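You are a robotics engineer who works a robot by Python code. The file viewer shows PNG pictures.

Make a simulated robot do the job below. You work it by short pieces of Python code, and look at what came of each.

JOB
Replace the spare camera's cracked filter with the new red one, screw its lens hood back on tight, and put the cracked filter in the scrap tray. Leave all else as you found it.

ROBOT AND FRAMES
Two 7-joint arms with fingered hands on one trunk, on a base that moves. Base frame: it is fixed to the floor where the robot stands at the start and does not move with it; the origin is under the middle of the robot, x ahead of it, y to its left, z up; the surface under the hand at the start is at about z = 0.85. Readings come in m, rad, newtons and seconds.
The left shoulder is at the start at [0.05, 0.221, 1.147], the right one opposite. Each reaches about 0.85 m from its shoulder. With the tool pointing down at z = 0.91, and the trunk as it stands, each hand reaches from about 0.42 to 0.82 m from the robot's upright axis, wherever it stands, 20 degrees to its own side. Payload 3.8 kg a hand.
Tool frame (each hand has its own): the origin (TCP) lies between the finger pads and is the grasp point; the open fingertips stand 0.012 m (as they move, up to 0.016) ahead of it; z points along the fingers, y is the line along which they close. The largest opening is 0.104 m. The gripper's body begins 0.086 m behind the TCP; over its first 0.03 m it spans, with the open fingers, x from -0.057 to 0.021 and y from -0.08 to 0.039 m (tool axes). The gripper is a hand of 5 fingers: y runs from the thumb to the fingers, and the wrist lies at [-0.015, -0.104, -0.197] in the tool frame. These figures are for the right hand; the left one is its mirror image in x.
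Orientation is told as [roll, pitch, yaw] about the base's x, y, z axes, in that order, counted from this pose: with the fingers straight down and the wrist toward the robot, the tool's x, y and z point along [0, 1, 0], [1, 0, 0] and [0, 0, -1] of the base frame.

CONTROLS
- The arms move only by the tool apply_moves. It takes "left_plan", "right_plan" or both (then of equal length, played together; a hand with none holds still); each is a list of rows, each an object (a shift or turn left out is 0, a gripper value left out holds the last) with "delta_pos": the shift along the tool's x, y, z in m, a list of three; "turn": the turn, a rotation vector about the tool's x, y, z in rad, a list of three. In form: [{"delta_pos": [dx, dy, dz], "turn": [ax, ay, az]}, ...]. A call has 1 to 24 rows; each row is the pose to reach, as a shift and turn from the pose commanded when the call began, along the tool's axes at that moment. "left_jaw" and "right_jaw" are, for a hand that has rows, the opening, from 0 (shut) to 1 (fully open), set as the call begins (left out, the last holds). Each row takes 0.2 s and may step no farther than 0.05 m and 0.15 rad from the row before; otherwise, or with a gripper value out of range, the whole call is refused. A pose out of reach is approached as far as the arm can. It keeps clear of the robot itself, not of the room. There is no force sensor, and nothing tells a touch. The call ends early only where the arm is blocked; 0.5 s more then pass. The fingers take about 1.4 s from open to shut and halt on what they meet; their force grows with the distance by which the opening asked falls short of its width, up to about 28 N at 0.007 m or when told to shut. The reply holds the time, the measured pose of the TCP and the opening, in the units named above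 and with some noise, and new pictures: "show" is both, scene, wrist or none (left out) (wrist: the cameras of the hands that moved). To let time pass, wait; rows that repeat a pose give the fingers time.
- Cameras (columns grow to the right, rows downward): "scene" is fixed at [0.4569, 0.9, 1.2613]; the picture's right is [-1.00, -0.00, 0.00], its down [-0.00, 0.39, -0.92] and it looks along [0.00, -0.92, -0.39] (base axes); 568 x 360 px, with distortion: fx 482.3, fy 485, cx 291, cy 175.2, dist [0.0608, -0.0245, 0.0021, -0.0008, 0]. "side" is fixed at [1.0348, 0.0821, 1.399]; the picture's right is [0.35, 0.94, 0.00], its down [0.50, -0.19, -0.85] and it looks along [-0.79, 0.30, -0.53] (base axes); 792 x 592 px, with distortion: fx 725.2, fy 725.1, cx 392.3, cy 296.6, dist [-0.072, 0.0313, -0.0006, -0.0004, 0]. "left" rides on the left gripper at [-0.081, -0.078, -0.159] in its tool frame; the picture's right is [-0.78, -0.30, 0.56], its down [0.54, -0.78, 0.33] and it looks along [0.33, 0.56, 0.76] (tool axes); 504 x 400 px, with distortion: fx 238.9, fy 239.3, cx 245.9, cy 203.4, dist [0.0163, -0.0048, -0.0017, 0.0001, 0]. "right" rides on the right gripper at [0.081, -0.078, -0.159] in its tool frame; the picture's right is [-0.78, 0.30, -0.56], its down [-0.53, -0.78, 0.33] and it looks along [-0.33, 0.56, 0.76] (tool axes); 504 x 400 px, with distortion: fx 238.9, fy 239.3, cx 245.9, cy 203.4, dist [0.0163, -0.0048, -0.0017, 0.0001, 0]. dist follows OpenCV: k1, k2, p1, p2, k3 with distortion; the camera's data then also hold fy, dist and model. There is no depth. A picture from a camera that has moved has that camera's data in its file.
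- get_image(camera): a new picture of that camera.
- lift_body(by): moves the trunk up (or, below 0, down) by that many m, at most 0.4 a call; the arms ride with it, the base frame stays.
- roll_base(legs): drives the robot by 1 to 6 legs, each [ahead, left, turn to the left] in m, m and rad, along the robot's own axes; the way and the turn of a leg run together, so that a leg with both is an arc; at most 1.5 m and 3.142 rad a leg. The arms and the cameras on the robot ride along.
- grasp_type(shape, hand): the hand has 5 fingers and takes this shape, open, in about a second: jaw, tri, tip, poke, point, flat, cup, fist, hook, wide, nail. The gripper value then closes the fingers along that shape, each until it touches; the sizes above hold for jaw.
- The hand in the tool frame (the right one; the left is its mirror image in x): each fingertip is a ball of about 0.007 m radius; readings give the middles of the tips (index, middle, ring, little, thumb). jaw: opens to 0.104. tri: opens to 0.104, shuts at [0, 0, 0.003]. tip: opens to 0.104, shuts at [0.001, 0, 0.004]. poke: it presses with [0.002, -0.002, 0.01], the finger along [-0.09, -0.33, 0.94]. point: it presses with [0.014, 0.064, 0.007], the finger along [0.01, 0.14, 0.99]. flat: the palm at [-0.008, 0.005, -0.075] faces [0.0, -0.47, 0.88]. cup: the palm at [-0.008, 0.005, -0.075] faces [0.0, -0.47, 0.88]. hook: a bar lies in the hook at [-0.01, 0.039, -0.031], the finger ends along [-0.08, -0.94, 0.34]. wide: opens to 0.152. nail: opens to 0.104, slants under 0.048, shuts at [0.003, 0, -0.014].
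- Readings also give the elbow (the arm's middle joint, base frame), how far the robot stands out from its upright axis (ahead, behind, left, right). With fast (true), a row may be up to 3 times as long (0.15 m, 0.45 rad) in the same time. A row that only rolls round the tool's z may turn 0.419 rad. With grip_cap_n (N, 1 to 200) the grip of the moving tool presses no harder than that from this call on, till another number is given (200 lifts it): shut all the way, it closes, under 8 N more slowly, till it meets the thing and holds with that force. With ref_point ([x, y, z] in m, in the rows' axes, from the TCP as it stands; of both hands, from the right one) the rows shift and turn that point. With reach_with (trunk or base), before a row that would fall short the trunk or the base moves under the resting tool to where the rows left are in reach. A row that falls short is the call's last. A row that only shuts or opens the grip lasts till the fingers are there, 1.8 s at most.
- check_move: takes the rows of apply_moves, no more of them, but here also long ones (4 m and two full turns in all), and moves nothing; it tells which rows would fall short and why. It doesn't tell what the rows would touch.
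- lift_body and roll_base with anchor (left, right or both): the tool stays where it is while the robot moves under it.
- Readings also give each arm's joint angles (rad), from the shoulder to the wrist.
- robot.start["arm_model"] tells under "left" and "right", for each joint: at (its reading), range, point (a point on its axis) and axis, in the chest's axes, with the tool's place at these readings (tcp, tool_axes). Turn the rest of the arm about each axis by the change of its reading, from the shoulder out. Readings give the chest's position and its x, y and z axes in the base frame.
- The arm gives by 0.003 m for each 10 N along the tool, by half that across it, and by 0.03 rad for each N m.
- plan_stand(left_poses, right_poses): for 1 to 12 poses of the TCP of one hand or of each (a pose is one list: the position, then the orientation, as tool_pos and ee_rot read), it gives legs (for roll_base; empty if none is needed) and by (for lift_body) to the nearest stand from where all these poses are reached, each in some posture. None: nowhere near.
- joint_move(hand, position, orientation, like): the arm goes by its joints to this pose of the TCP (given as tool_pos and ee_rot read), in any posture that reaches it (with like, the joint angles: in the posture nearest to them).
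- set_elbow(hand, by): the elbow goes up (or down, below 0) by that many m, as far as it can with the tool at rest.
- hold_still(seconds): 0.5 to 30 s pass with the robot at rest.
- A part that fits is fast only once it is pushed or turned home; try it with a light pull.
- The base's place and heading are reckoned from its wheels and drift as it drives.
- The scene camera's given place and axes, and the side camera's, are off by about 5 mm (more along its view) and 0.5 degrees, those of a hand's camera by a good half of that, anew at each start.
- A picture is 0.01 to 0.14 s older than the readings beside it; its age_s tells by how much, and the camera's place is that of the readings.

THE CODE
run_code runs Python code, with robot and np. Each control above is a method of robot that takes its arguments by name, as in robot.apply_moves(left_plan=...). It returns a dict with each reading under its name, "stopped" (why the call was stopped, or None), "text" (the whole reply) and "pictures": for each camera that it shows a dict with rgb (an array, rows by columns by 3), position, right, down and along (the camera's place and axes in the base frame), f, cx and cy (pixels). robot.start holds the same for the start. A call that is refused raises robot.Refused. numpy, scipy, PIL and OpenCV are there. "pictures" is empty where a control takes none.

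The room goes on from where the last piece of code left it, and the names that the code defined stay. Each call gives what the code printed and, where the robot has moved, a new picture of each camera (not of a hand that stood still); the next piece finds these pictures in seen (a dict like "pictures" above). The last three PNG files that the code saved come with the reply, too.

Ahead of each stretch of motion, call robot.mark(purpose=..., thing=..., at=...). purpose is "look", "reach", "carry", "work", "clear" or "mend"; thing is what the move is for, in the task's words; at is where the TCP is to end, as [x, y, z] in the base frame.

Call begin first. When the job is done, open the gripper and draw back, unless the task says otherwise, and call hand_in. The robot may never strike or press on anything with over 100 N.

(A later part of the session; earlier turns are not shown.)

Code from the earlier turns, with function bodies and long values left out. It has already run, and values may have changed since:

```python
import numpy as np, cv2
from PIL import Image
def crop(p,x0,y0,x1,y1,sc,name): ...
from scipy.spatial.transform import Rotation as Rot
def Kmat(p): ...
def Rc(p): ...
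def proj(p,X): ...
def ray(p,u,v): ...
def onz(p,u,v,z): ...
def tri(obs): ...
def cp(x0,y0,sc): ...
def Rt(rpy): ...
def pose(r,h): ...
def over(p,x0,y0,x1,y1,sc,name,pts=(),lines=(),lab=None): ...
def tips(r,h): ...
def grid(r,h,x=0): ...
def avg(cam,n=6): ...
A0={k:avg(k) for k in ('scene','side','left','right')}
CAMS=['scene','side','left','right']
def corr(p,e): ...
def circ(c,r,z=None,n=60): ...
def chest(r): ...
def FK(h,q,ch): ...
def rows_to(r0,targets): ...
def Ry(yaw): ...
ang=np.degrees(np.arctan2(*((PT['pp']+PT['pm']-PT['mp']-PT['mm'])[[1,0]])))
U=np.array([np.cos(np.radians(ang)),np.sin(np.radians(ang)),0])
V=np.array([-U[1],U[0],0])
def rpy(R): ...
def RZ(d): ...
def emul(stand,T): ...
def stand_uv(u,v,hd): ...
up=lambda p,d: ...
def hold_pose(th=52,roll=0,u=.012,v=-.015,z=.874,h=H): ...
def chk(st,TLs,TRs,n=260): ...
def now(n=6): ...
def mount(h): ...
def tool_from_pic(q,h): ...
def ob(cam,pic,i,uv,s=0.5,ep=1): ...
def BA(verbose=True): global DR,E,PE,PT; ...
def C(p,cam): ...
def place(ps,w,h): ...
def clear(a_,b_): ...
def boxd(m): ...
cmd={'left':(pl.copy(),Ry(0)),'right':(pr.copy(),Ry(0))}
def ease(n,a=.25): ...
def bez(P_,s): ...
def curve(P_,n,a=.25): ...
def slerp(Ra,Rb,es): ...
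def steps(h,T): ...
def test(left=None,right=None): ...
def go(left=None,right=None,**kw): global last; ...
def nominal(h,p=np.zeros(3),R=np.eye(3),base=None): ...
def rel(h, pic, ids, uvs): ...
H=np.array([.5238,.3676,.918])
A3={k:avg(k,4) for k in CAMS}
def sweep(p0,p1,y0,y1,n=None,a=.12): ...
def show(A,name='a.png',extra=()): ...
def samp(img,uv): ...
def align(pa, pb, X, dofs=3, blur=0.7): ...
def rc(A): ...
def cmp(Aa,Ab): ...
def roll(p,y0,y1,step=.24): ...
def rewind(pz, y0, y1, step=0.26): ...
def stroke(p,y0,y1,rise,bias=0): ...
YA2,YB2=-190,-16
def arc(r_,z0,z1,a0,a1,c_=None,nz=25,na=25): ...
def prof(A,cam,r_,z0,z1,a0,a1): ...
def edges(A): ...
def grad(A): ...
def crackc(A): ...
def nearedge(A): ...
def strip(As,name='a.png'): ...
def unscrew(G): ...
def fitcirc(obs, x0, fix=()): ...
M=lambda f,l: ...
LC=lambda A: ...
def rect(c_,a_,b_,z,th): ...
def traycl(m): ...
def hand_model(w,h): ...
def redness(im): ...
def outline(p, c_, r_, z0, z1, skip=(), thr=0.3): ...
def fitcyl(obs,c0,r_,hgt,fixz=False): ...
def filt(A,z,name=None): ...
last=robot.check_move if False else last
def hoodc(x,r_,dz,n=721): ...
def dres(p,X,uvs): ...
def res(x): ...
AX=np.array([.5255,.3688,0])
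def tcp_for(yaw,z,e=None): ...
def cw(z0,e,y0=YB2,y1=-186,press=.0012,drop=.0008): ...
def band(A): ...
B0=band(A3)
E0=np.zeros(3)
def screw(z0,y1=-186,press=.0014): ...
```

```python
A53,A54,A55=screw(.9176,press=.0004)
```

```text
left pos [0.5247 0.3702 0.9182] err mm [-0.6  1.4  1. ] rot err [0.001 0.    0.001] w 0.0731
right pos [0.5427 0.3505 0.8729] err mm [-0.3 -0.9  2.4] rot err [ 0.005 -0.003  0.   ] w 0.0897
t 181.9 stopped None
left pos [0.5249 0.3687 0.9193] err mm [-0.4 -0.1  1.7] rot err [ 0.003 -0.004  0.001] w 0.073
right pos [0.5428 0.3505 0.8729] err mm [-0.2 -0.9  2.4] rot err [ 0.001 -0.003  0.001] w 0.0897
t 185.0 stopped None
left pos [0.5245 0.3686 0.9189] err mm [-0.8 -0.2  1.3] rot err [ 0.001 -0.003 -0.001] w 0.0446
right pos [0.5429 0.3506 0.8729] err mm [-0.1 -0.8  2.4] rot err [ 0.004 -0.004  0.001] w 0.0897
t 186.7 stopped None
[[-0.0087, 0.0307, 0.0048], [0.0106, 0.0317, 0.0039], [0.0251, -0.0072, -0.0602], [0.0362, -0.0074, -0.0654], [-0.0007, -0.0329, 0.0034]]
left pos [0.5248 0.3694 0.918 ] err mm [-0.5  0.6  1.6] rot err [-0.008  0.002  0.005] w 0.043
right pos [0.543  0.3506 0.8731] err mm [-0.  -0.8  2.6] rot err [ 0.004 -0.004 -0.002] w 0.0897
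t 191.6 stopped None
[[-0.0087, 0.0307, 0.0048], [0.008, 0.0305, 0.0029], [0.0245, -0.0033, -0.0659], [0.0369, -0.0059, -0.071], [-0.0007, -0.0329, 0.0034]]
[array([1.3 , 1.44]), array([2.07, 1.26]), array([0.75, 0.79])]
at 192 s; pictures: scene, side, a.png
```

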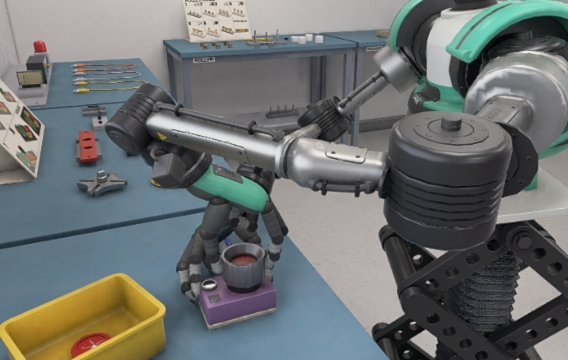

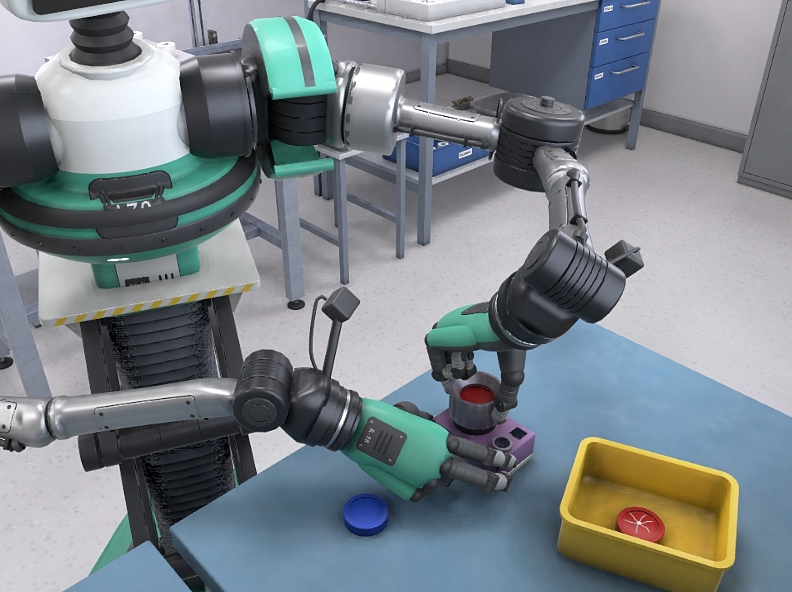

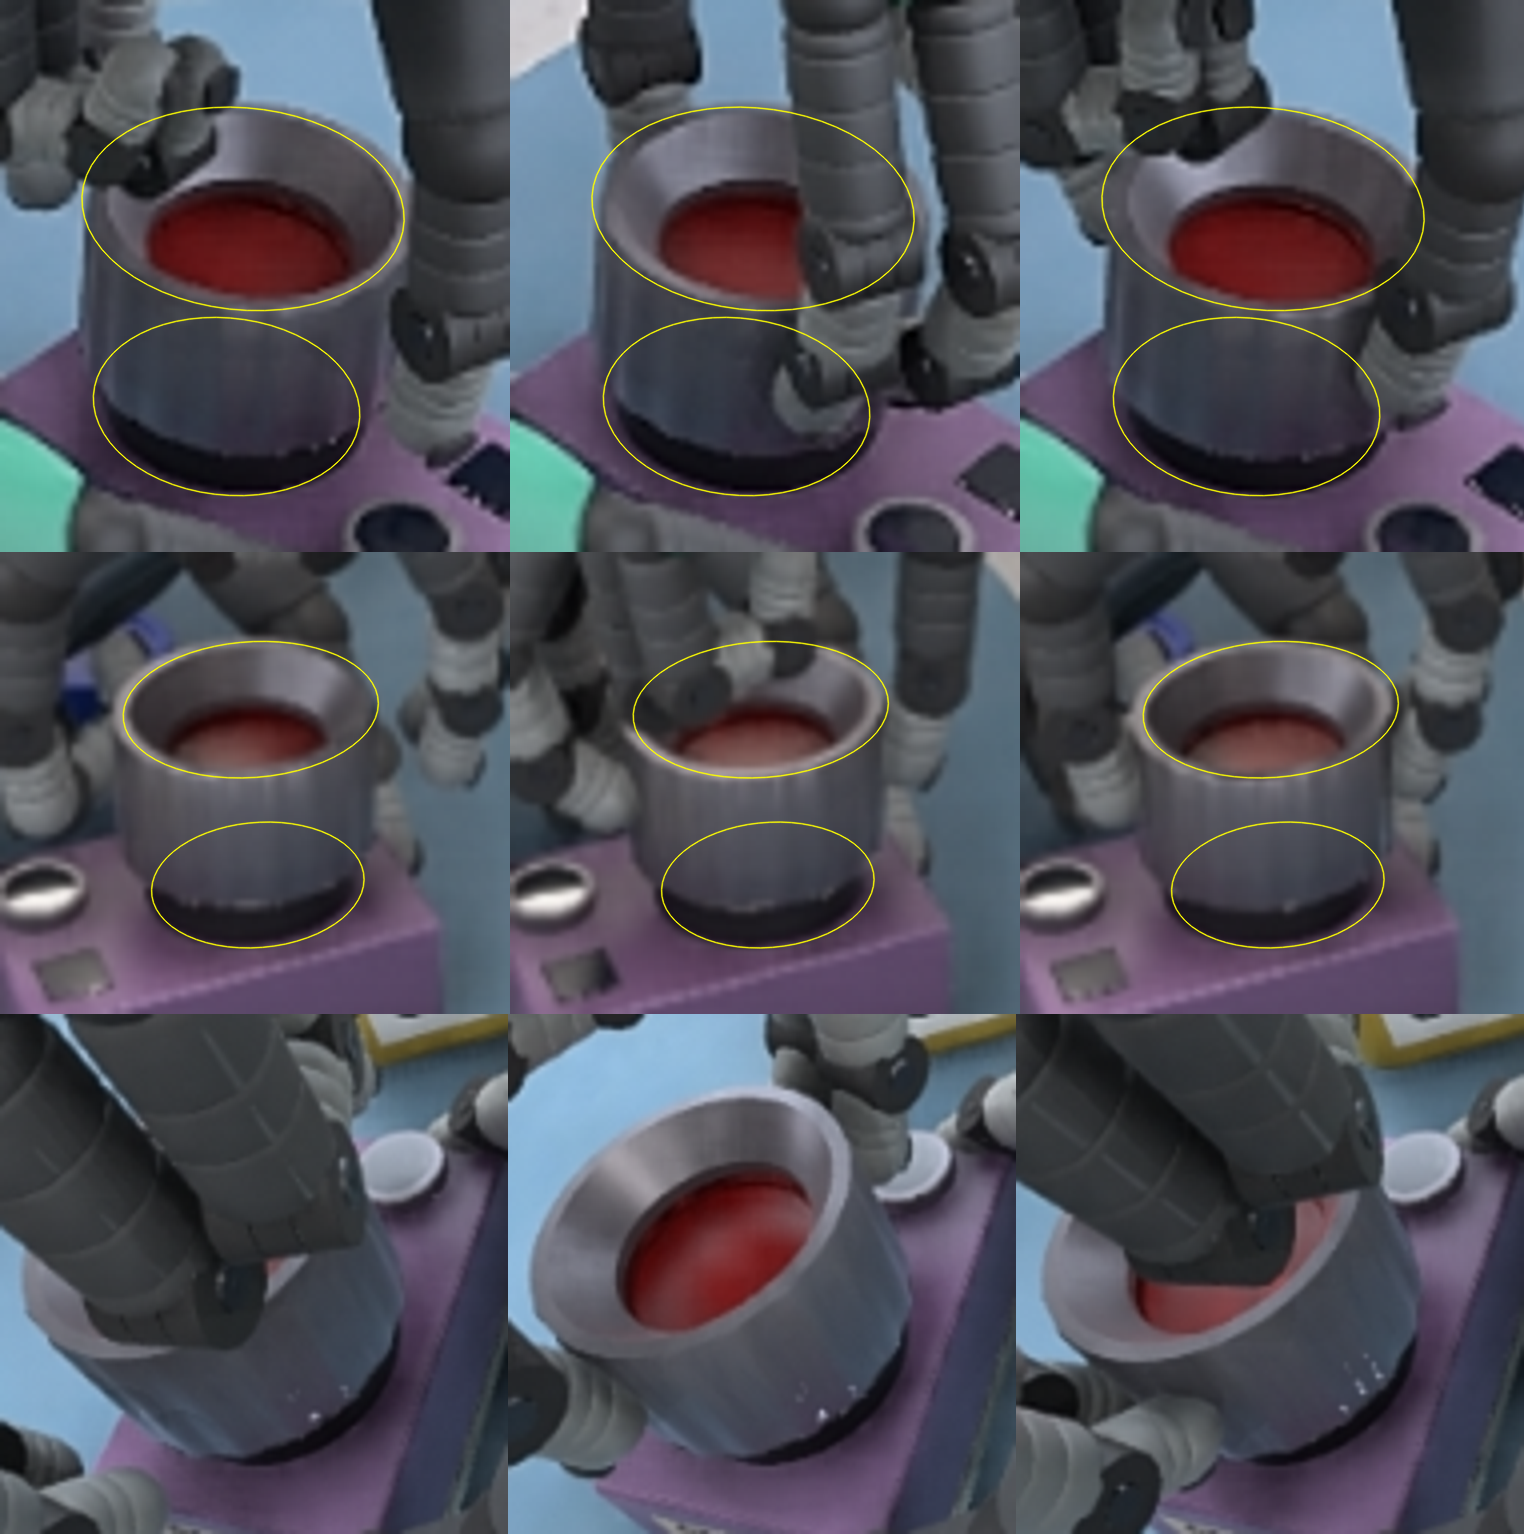

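```python
z0=.9170;G=tcp_for(YB2,z0,E0)[0]
robot.mark(purpose="reach",thing="lens hood (new grip for the last stroke)",at=G.round(3).tolist())
go(left=[cmd['left']],left_jaw=0.70)
go(left=rewind(G,-186,YB2))
go(left=[cmd['left']],left_jaw=0.0);print(last['left_fingertips'])
B={0:{k:avg(k,4) for k in CAMS}}
def tmatch(pa,pb,box,s=6):
    x0,y0,x1,y1=box;g=lambda p:p['rgb'].astype(np.float32)
    t=cv2.resize(g(pa)[y0:y1,x0:x1],None,fx=8,fy=8,interpolation=cv2.INTER_CUBIC);im=cv2.resize(g(pb)[y0-s:y1+s,x0-s:x1+s],None,fx=8,fy=8,interpolation=cv2.INTER_CUBIC)
    r_=cv2.matchTemplate(im,t,cv2.TM_CCOEFF_NORMED);j=np.unravel_index(r_.argmax(),r_.shape);return np.array([j[1]/8-s,j[0]/8-s])
def bodymove(A): return tmatch(B[0]['scene'],A['scene'],(199,296,224,330)),tmatch(B[0]['scene'],A['scene'],(258,296,283,318))
def lag(): return Rot.from_matrix(pose(last,'left')[1]@cmd['left'][1].T).as_rotvec()[2],Rot.from_matrix(pose(last,'right')[1]@cmd['right'][1].T).as_rotvec()[2]
turned=0
def turn_more(d,n):
    global turned
    T=[tcp_for(YB2-(turned+d*(i+1)/n),z0-.0003-min((turned+d*(i+1)/n),120)*4.7e-6,E0) for i in range(n)]
    go(left=T);turned+=d;B[turned]={k:avg(k,3) for k in CAMS};bm=bodymove(B[turned]);print('turned',turned,'lag',np.round(lag(),3),'body px',bm,last['left_fingertips'][0],last['left_fingertips'][4]);return lag()[0],np.abs(bm).max()
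robot.mark(purpose="work",thing="lens hood (tighten)",at=G.round(3).tolist())
for d,n in[(42,6),(18,3),(18,3),(18,3),(18,3),(18,3),(18,3)]:
    l_,b_=turn_more(d,n)
    if l_>.014 or b_>1.2: break
```

```text
left pos [0.5248 0.3693 0.9178] err mm [-0.5  0.5  1.4] rot err [-0.004  0.003  0.008] w 0.0728
right pos [0.543  0.3507 0.8731] err mm [-0.  -0.7  2.6] rot err [ 0.006 -0.002  0.   ] w 0.0896
t 193.3 stopped None
left pos [0.525  0.3691 0.9179] err mm [-0.3  0.3  0.9] rot err [-0.    -0.004  0.004] w 0.0727
right pos [0.543  0.3506 0.873 ] err mm [-0.  -0.8  2.5] rot err [ 0.005 -0.001  0.001] w 0.0896
t 196.1 stopped None
left pos [0.5246 0.3692 0.9176] err mm [-0.7  0.4  0.6] rot err [0.001 0.    0.002] w 0.0452
right pos [0.543  0.3506 0.873 ] err mm [-0.  -0.8  2.5] rot err [ 0.005 -0.001  0.001] w 0.0896
t 197.8 stopped None
[[-0.0089, 0.0314, 0.0041], [0.0088, 0.0317, 0.003], [0.0251, -0.0077, -0.061], [0.0362, -0.0085, -0.0668], [-0.0008, -0.0324, 0.0031]]
left pos [0.525  0.3694 0.9176] err mm [-0.3  0.6  1.1] rot err [-0.002  0.     0.001] w 0.0443
right pos [0.5429 0.3506 0.873 ] err mm [-0.1 -0.8  2.5] rot err [ 0.003 -0.002 -0.001] w 0.0896
t 199.5 stopped None
turned 42 lag [ 0.001 -0.001] body px (array([-0.125,  0.   ]), array([-0.5  ,  0.125])) [-0.0089, 0.0314, 0.0041] [-0.0015, -0.0323, 0.0032]
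left pos [0.525  0.3695 0.9177] err mm [-0.3  0.7  1.3] rot err [0.002 0.003 0.005] w 0.0437
right pos [0.5427 0.3506 0.8729] err mm [-0.3 -0.8  2.4] rot err [ 0.003 -0.005 -0.002] w 0.0896
t 200.6 stopped None
turned 60 lag [ 0.005 -0.002] body px (array([ 0.125, -0.125]), array([-0.125,  0.125])) [-0.0089, 0.0314, 0.0041] [-0.0021, -0.0331, 0.0033]
left pos [0.5256 0.371  0.9191] err mm [0.3 2.2 2.8] rot err [-0.006 -0.005  0.021] w 0.0432
right pos [0.5424 0.3507 0.8726] err mm [-0.6 -0.7  2.1] rot err [ 0.008 -0.01  -0.013] w 0.0892
t 201.8 stopped None
turned 78 lag [ 0.021 -0.013] body px (array([-0.375, -0.375]), array([-0.375,  0.875])) [-0.0077, 0.0307, 0.0034] [-0.0072, -0.0337, 0.0034]
at 202 s; pictures: scene, left, side
```

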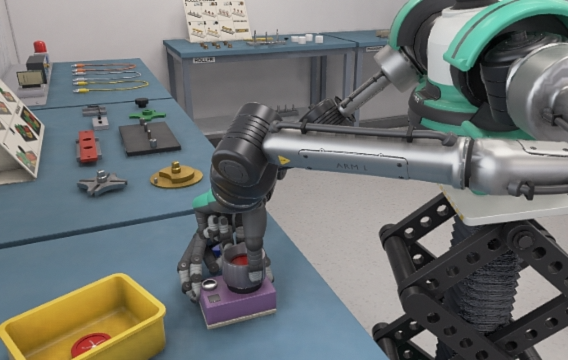

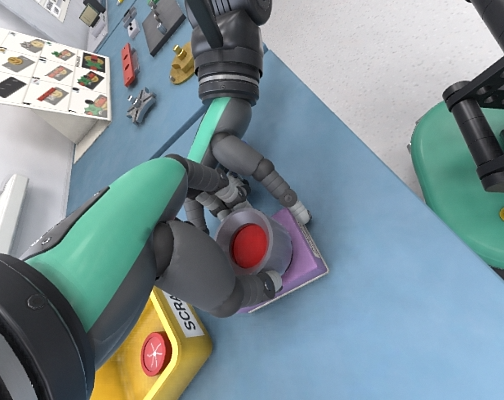

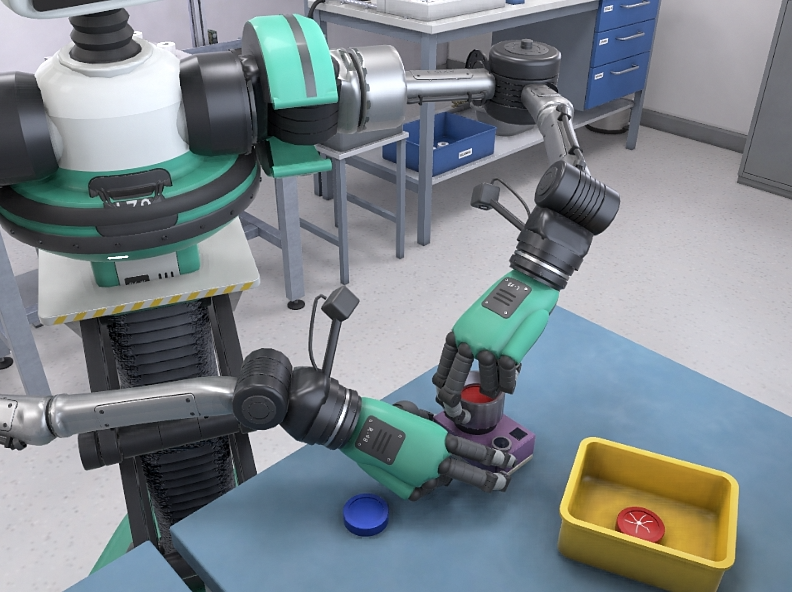

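```python
def unwrap(p,a0,a1,z0_=.894,z1_=.926,r_=.0278):
    aa=np.radians(np.arange(a0,a1,.2));zz=np.linspace(z1_,z0_,160)
    X=np.array([[AX[0]+r_*np.cos(t),AX[1]+r_*np.sin(t),z] for z in zz for t in aa]);im=samp(p['rgb'],proj(p,X)).reshape(len(zz),len(aa),3)
    return np.clip((im-20)*2.2,0,255).astype(np.uint8)
def flutes(ks,name='a.png'):
    rows=[np.hstack([unwrap(C(B[k]['side'],'side'),-90,35),unwrap(C(B[k]['scene'],'scene'),45,150)]) for k in ks]
    Image.fromarray(np.vstack(rows)).save(name)
flutes([0,42,60,78])
Image.fromarray(np.hstack([over(B[k]['left'],205,190,310,305,5,None) for k in(42,60,78)])).save('b.png')
Image.fromarray(np.hstack([over(B[k]['right'],150,190,260,300,5,None) for k in(42,60,78)])).save('c.png')
print([(k,(band(B[k])-B0).round(2)) for k in B])
```

```text
[(0, array([2.02, 0.75])), (42, array([7.22, 0.79])), (60, array([7.71, 0.65])), (78, array([3.24, 1.85]))]
at 202 s; pictures: a.png, b.png, c.png
```

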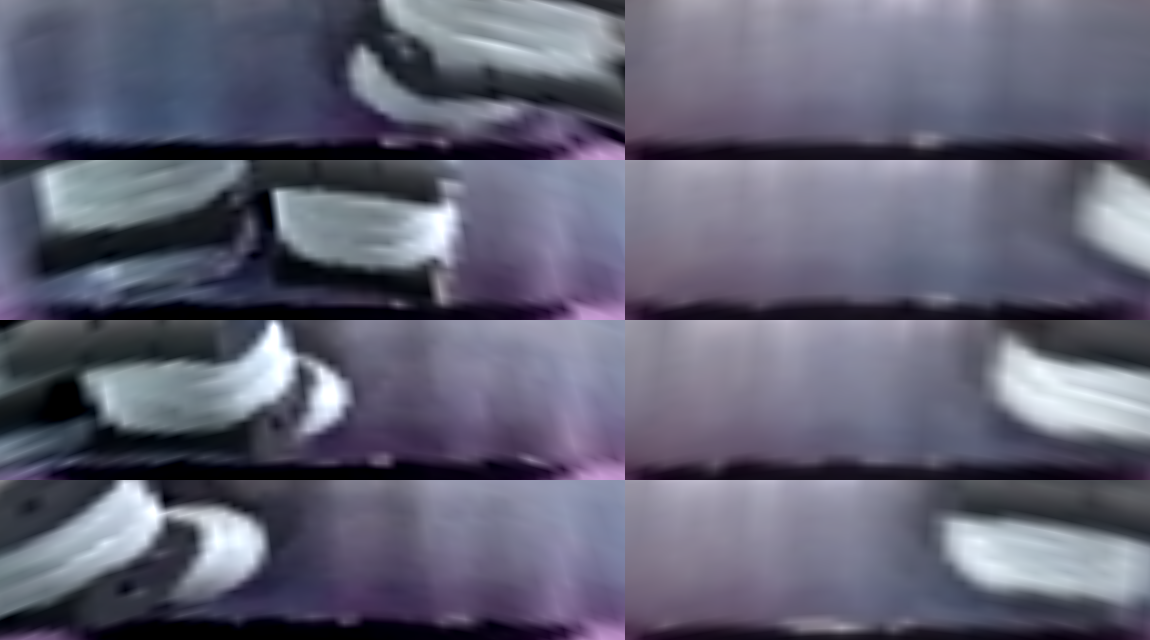

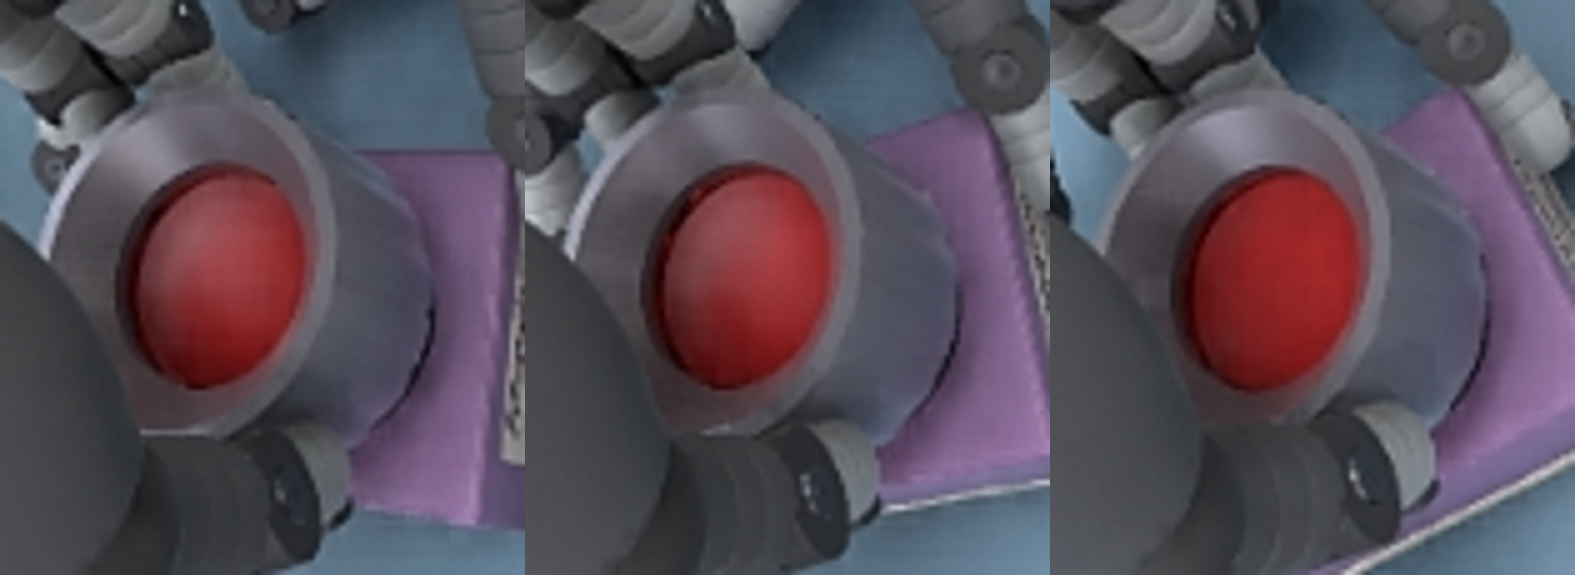

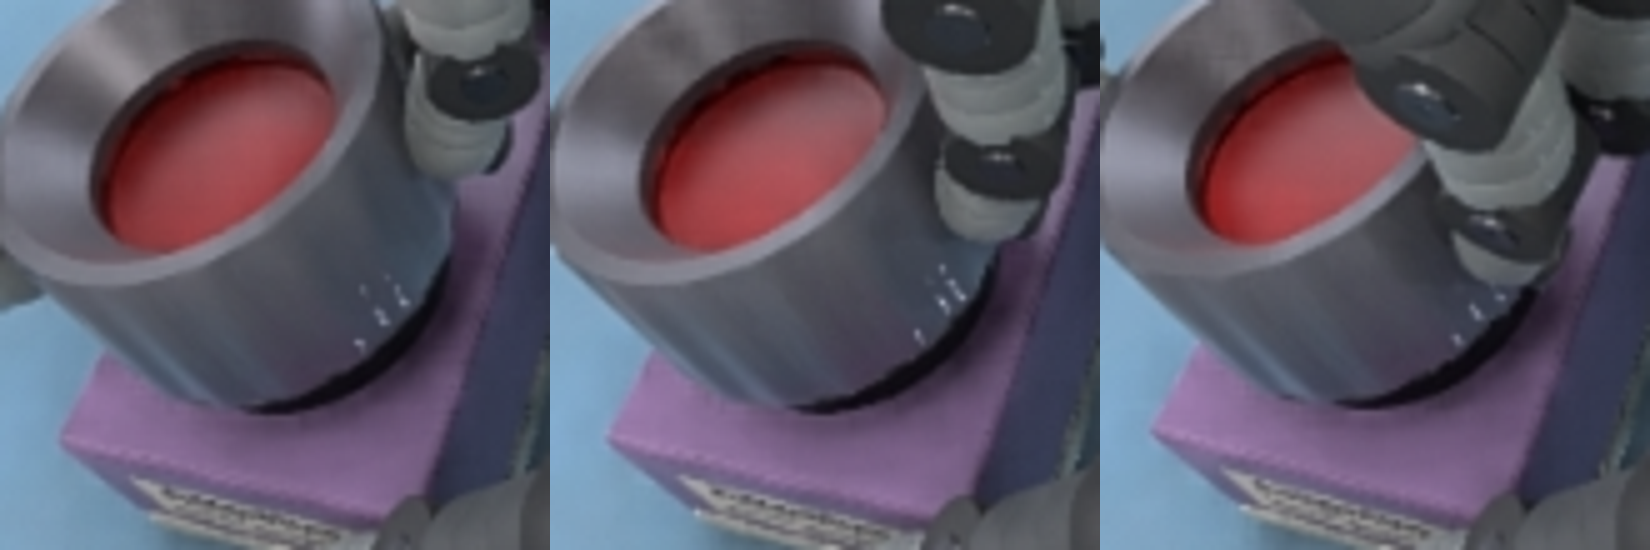

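```python
turn_more(8,2)
flutes([60,78,86])
Image.fromarray(np.hstack([over(B[k]['left'],205,190,310,305,5,None) for k in(60,78,86)])).save('b.png')
Image.fromarray(np.hstack([over(B[k]['right'],150,190,260,300,5,None) for k in(60,78,86)])).save('c.png')
```

```text
left pos [0.5211 0.3678 0.9201] err mm [-4.2 -1.   3.8] rot err [-0.004  0.006  0.012] w 0.0406
right pos [0.5446 0.3497 0.8728] err mm [ 1.6 -1.7  2.3] rot err [ 0.006 -0.008 -0.022] w 0.0899
t 202.8 stopped None
turned 86 lag [ 0.012 -0.022] body px (array([-4.5, -1. ]), array([-3.75 ,  0.375])) [-0.0089, 0.0275, 0.0036] [-0.0003, -0.0323, 0.0037]
at 203 s; pictures: scene, right, left, side, a.png, b.png, c.png
```

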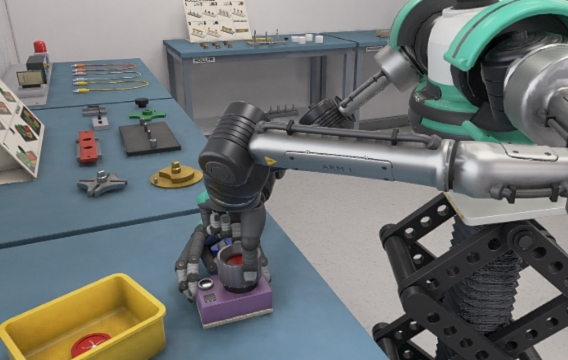

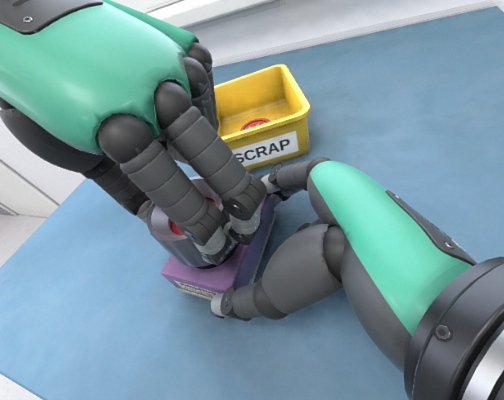

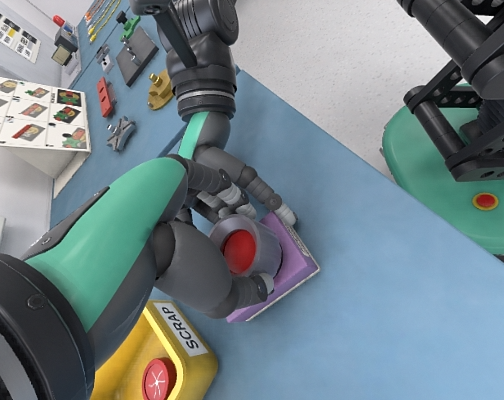

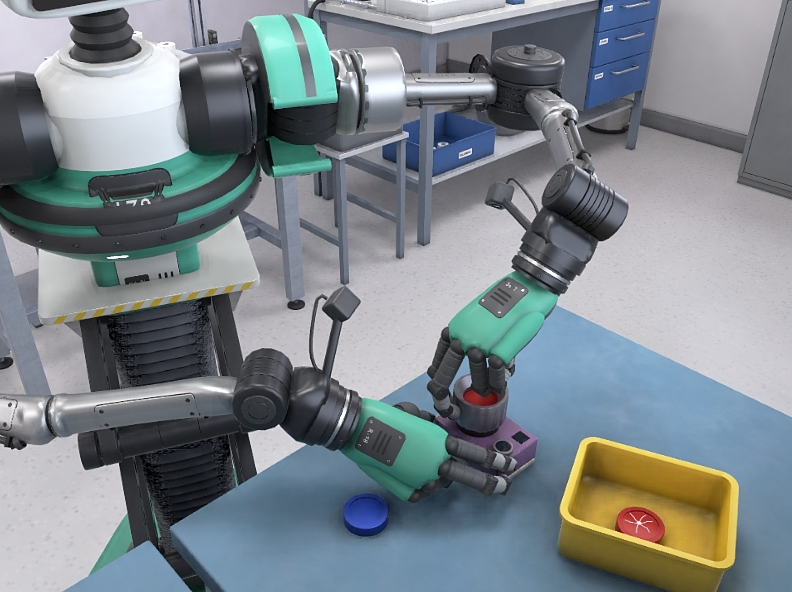

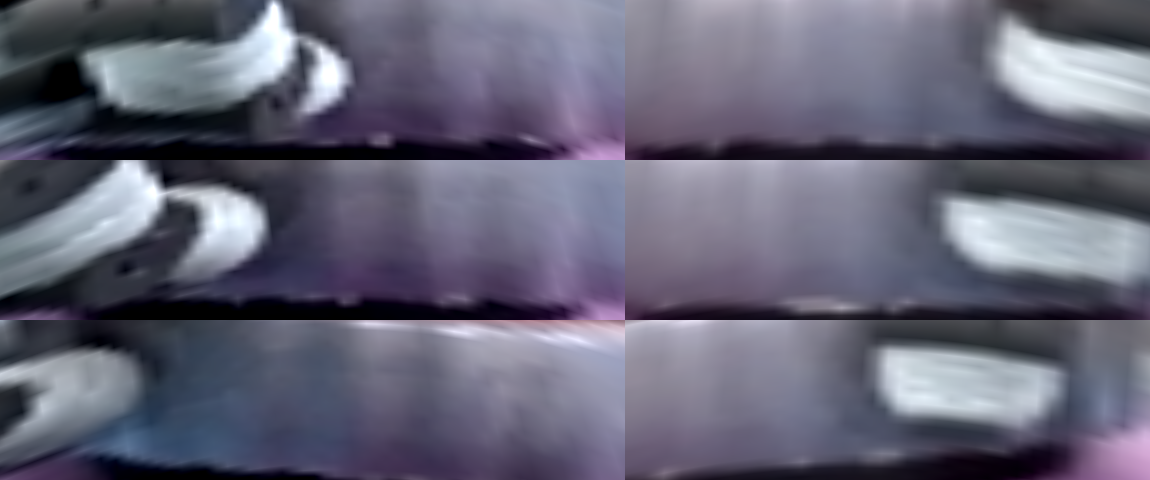

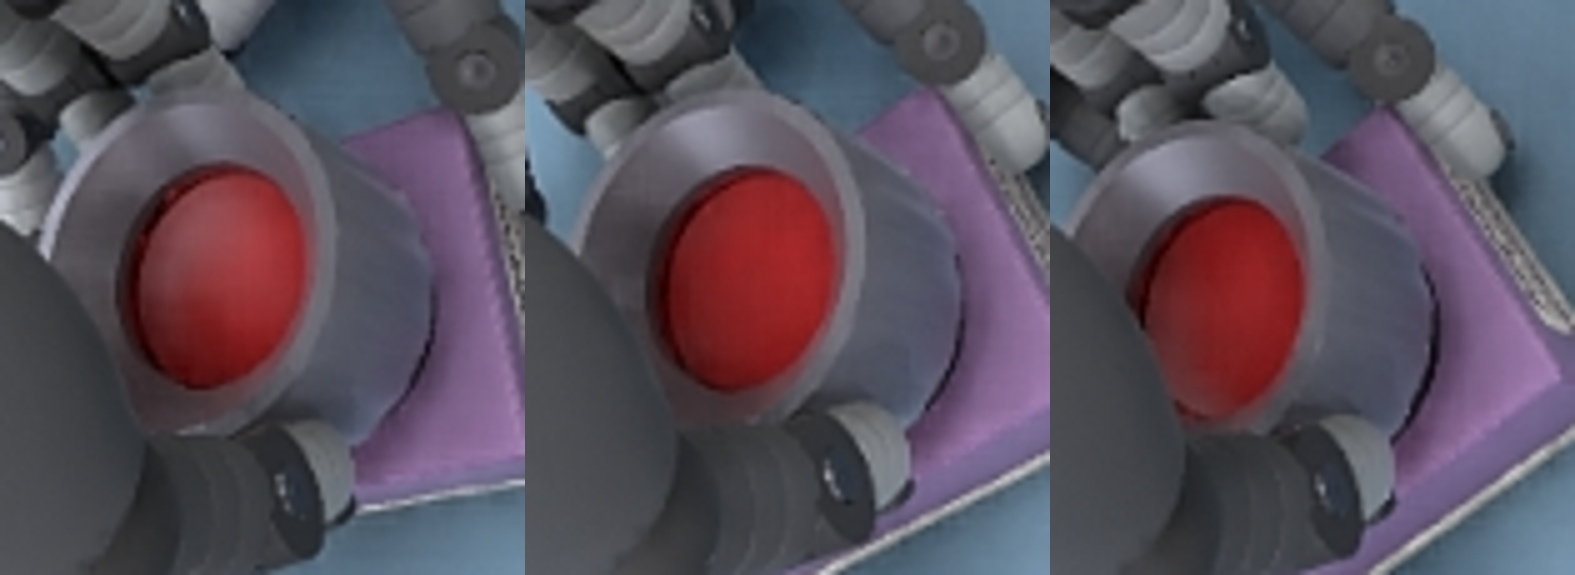

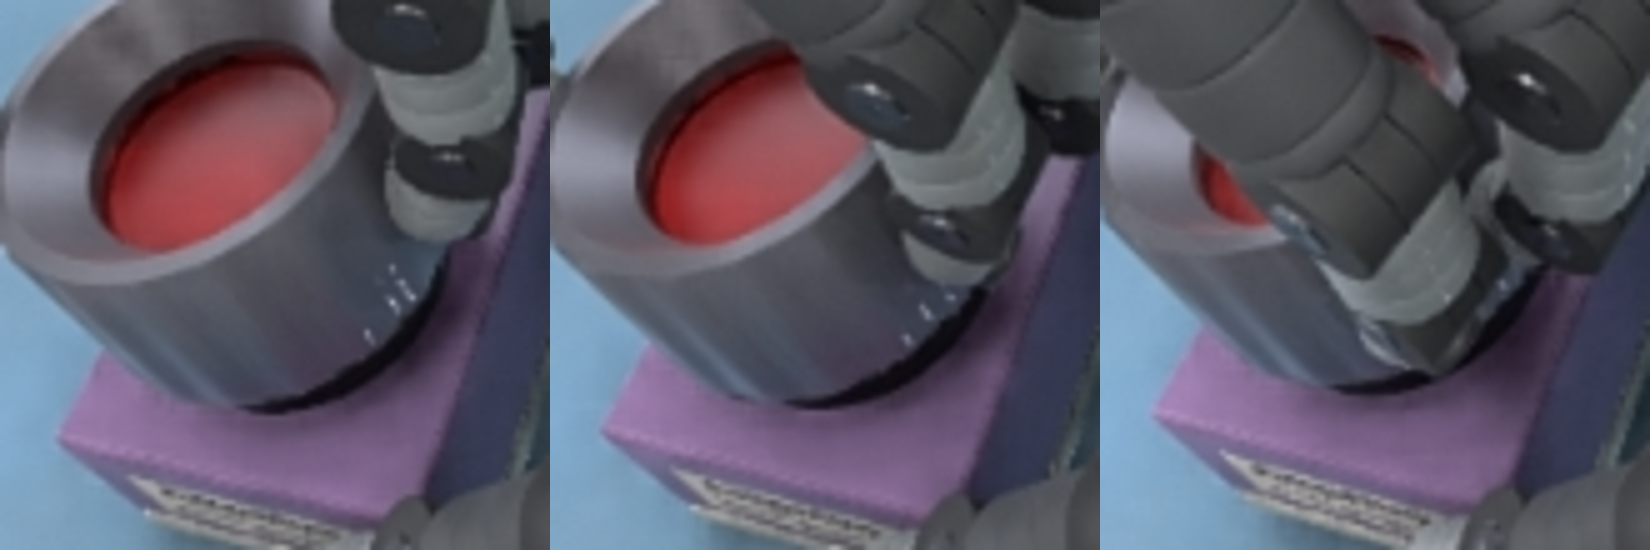

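```python
robot.mark(purpose="clear",thing="lens hood",at=up(cmd['left'][0],.05).round(3).tolist())
go(left=[cmd['left']],left_jaw=0.72);print(last['left_fingertips'])
A56={k:avg(k,5) for k in CAMS};print(bodymove(A56))
strip([A3,B[0],A56])
over(A56['left'],190,170,330,330,5,'b.png')
```

```text
left pos [0.5253 0.3688 0.9166] err mm [0.  0.  0.3] rot err [ 0.001  0.    -0.004] w 0.0736
right pos [0.5444 0.3499 0.8721] err mm [ 1.4 -1.5  1.6] rot err [ 0.003  0.006 -0.003] w 0.091
t 204.5 stopped None
[[-0.0085, 0.0448, 0.0036], [0.0092, 0.0453, 0.0044], [0.025, -0.0076, -0.058], [0.035, -0.0075, -0.0625], [0.0001, -0.0458, 0.0028]]
(array([-2.   , -0.125]), array([-2.,  0.]))
at 204 s; pictures: scene, left, side, a.png, b.png
```

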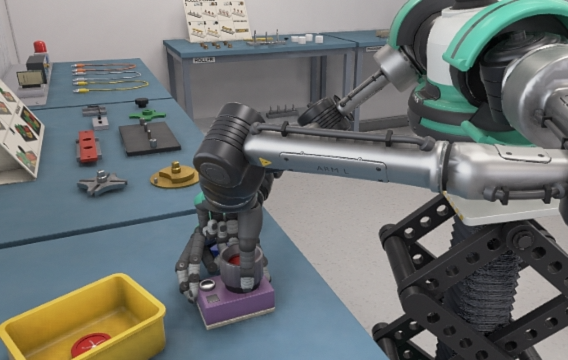

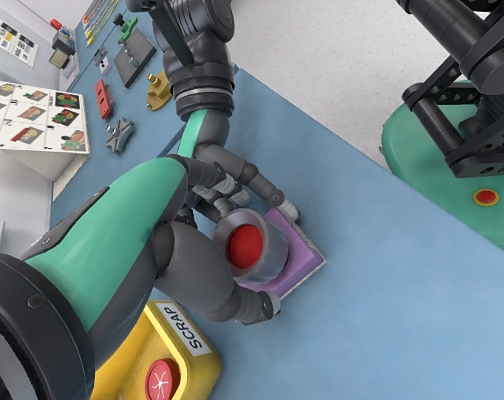

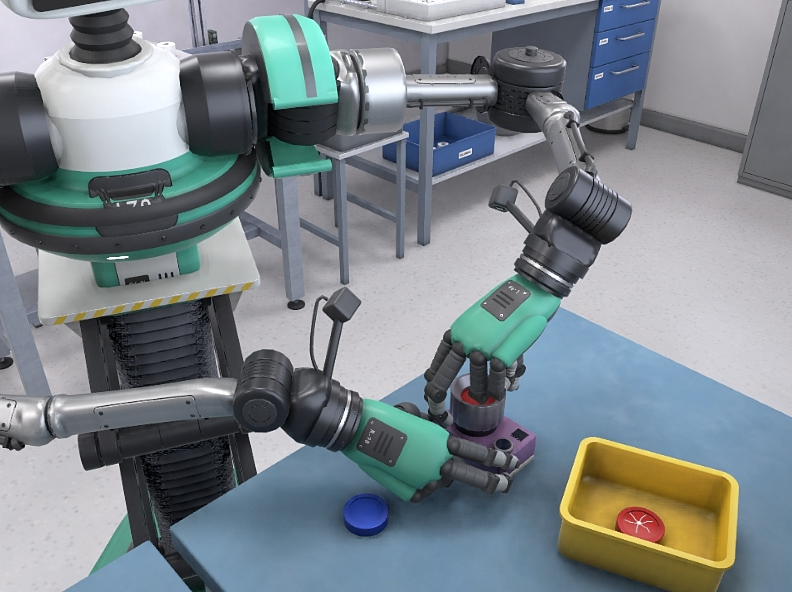

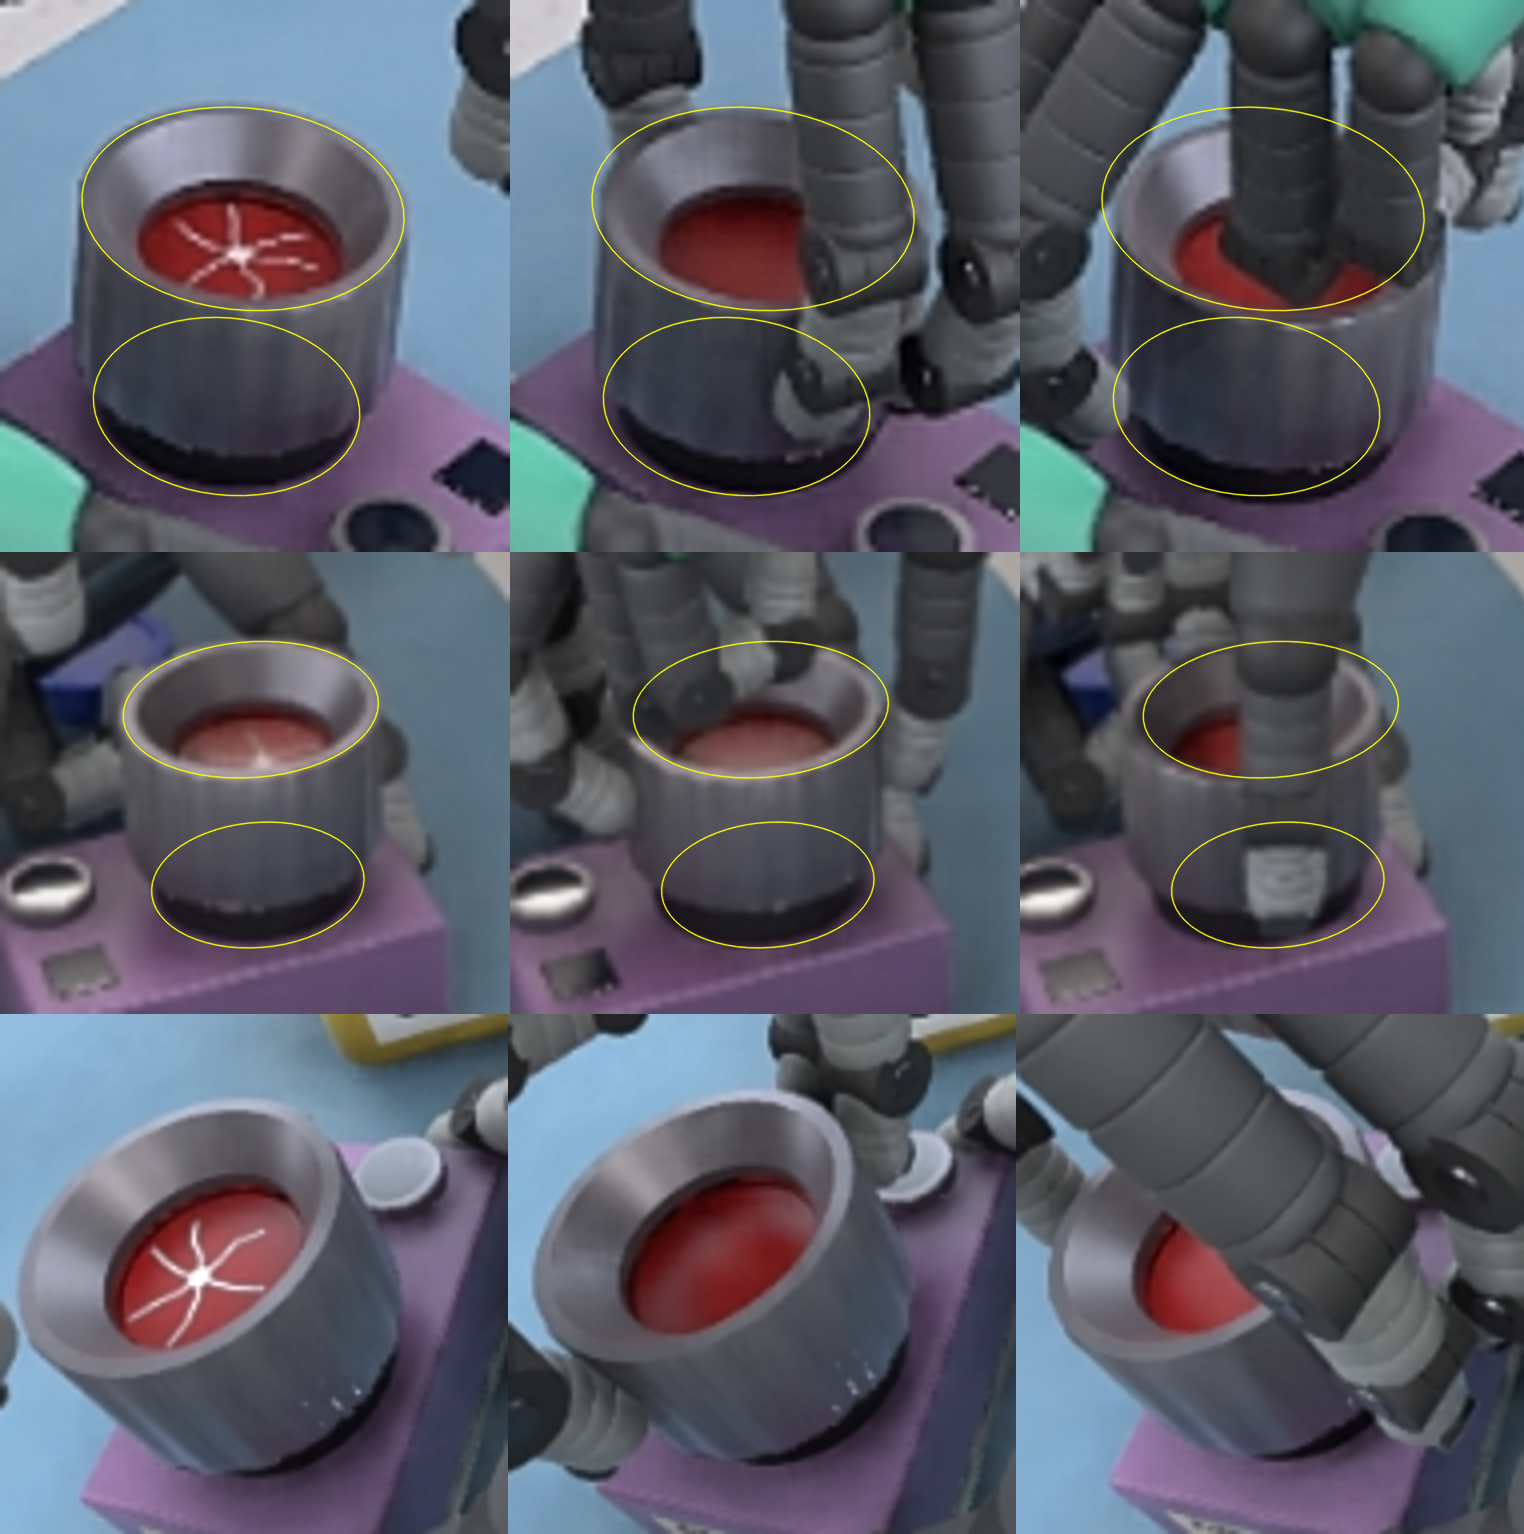

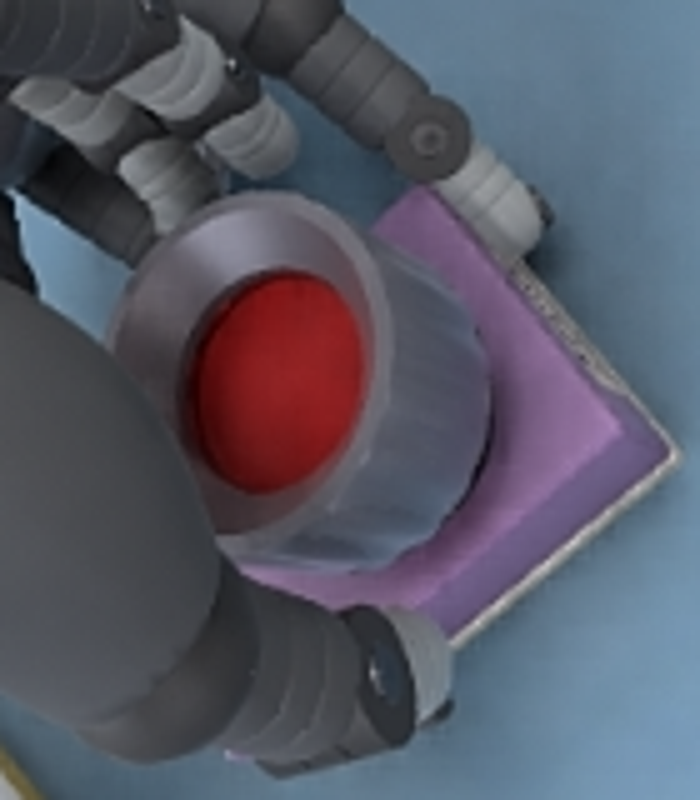

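```python
p0,Rl=cmd['left'];y0=YB2-turned
end=H+V*.13+U*.0;end[2]=1.04
ps=[up(p0,.005),up(p0,.015),up(p0,.03)]+curve([up(p0,.03),np.r_[p0[:2],1.02],end],7,a=0.0)
ps[-1]=end;ps.insert(-1,end*.65+ps[-2]*.35)
es=[0,0,0]+list(ease(8))
T=[(p,Ry(ang+y0+(-70-y0)*e)) for p,e in zip(ps,es)];test(left=T)
robot.mark(purpose="clear",thing="lens hood",at=end.round(3).tolist())
go(left=T)
A57={k:avg(k,8) for k in CAMS};Z0={k:A0[k] for k in('side','scene')}
print(bodymove(A57))
# align the body in both fixed views, then compare the hood with the start
for cam,bbox,hbox in(('side',(492,422,536,452),(447,372,504,424)),('scene',(200,292,278,328),(222,243,268,284))):
    db=tmatch(A3[cam],A57[cam],bbox,7);dh=tmatch(A3[cam],A57[cam],(hbox[0],hbox[1]+(30 if cam=='side' else 20),hbox[2],hbox[3]),7);dt=tmatch(A3[cam],A57[cam],(hbox[0]+8,hbox[1]-1,hbox[2]-8,hbox[1]+12),7);print(cam,'body',db,'hood low',dh,'hood top',dt)
Image.fromarray(np.vstack([np.hstack([over(A['side'],430,360,540,450,7,None) for A in(A3,A57)]),np.hstack([over(A['scene'],185,235,295,315,7,None) for A in(A3,A57)])])).save('a.png')
Image.fromarray(np.hstack([over(A['right'],135,160,275,315,6,None) for A in(A3,A57)])).save('b.png')
```

```text
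[(np.float64(0.025), 0.086)] every row is in reach
left pos [0.472  0.4868 1.04  ] err mm [-0.1 -0.1  0. ] rot err [-0.003  0.     0.002] w 0.0735
right pos [0.5439 0.3512 0.8736] err mm [ 0.9 -0.2  3.1] rot err [ 0.004 -0.002  0.   ] w 0.0914
t 207.3 stopped None
(array([-0.875, -0.25 ]), array([-1.125,  0.125]))
side body [2.375 1.375] hood low [2.75  1.375] hood top [2.375 1.25 ]
scene body [-2.375  0.75 ] hood low [-2.125  0.625] hood top [-2.125  0.625]
at 207 s; pictures: scene, left, side, a.png, b.png
```

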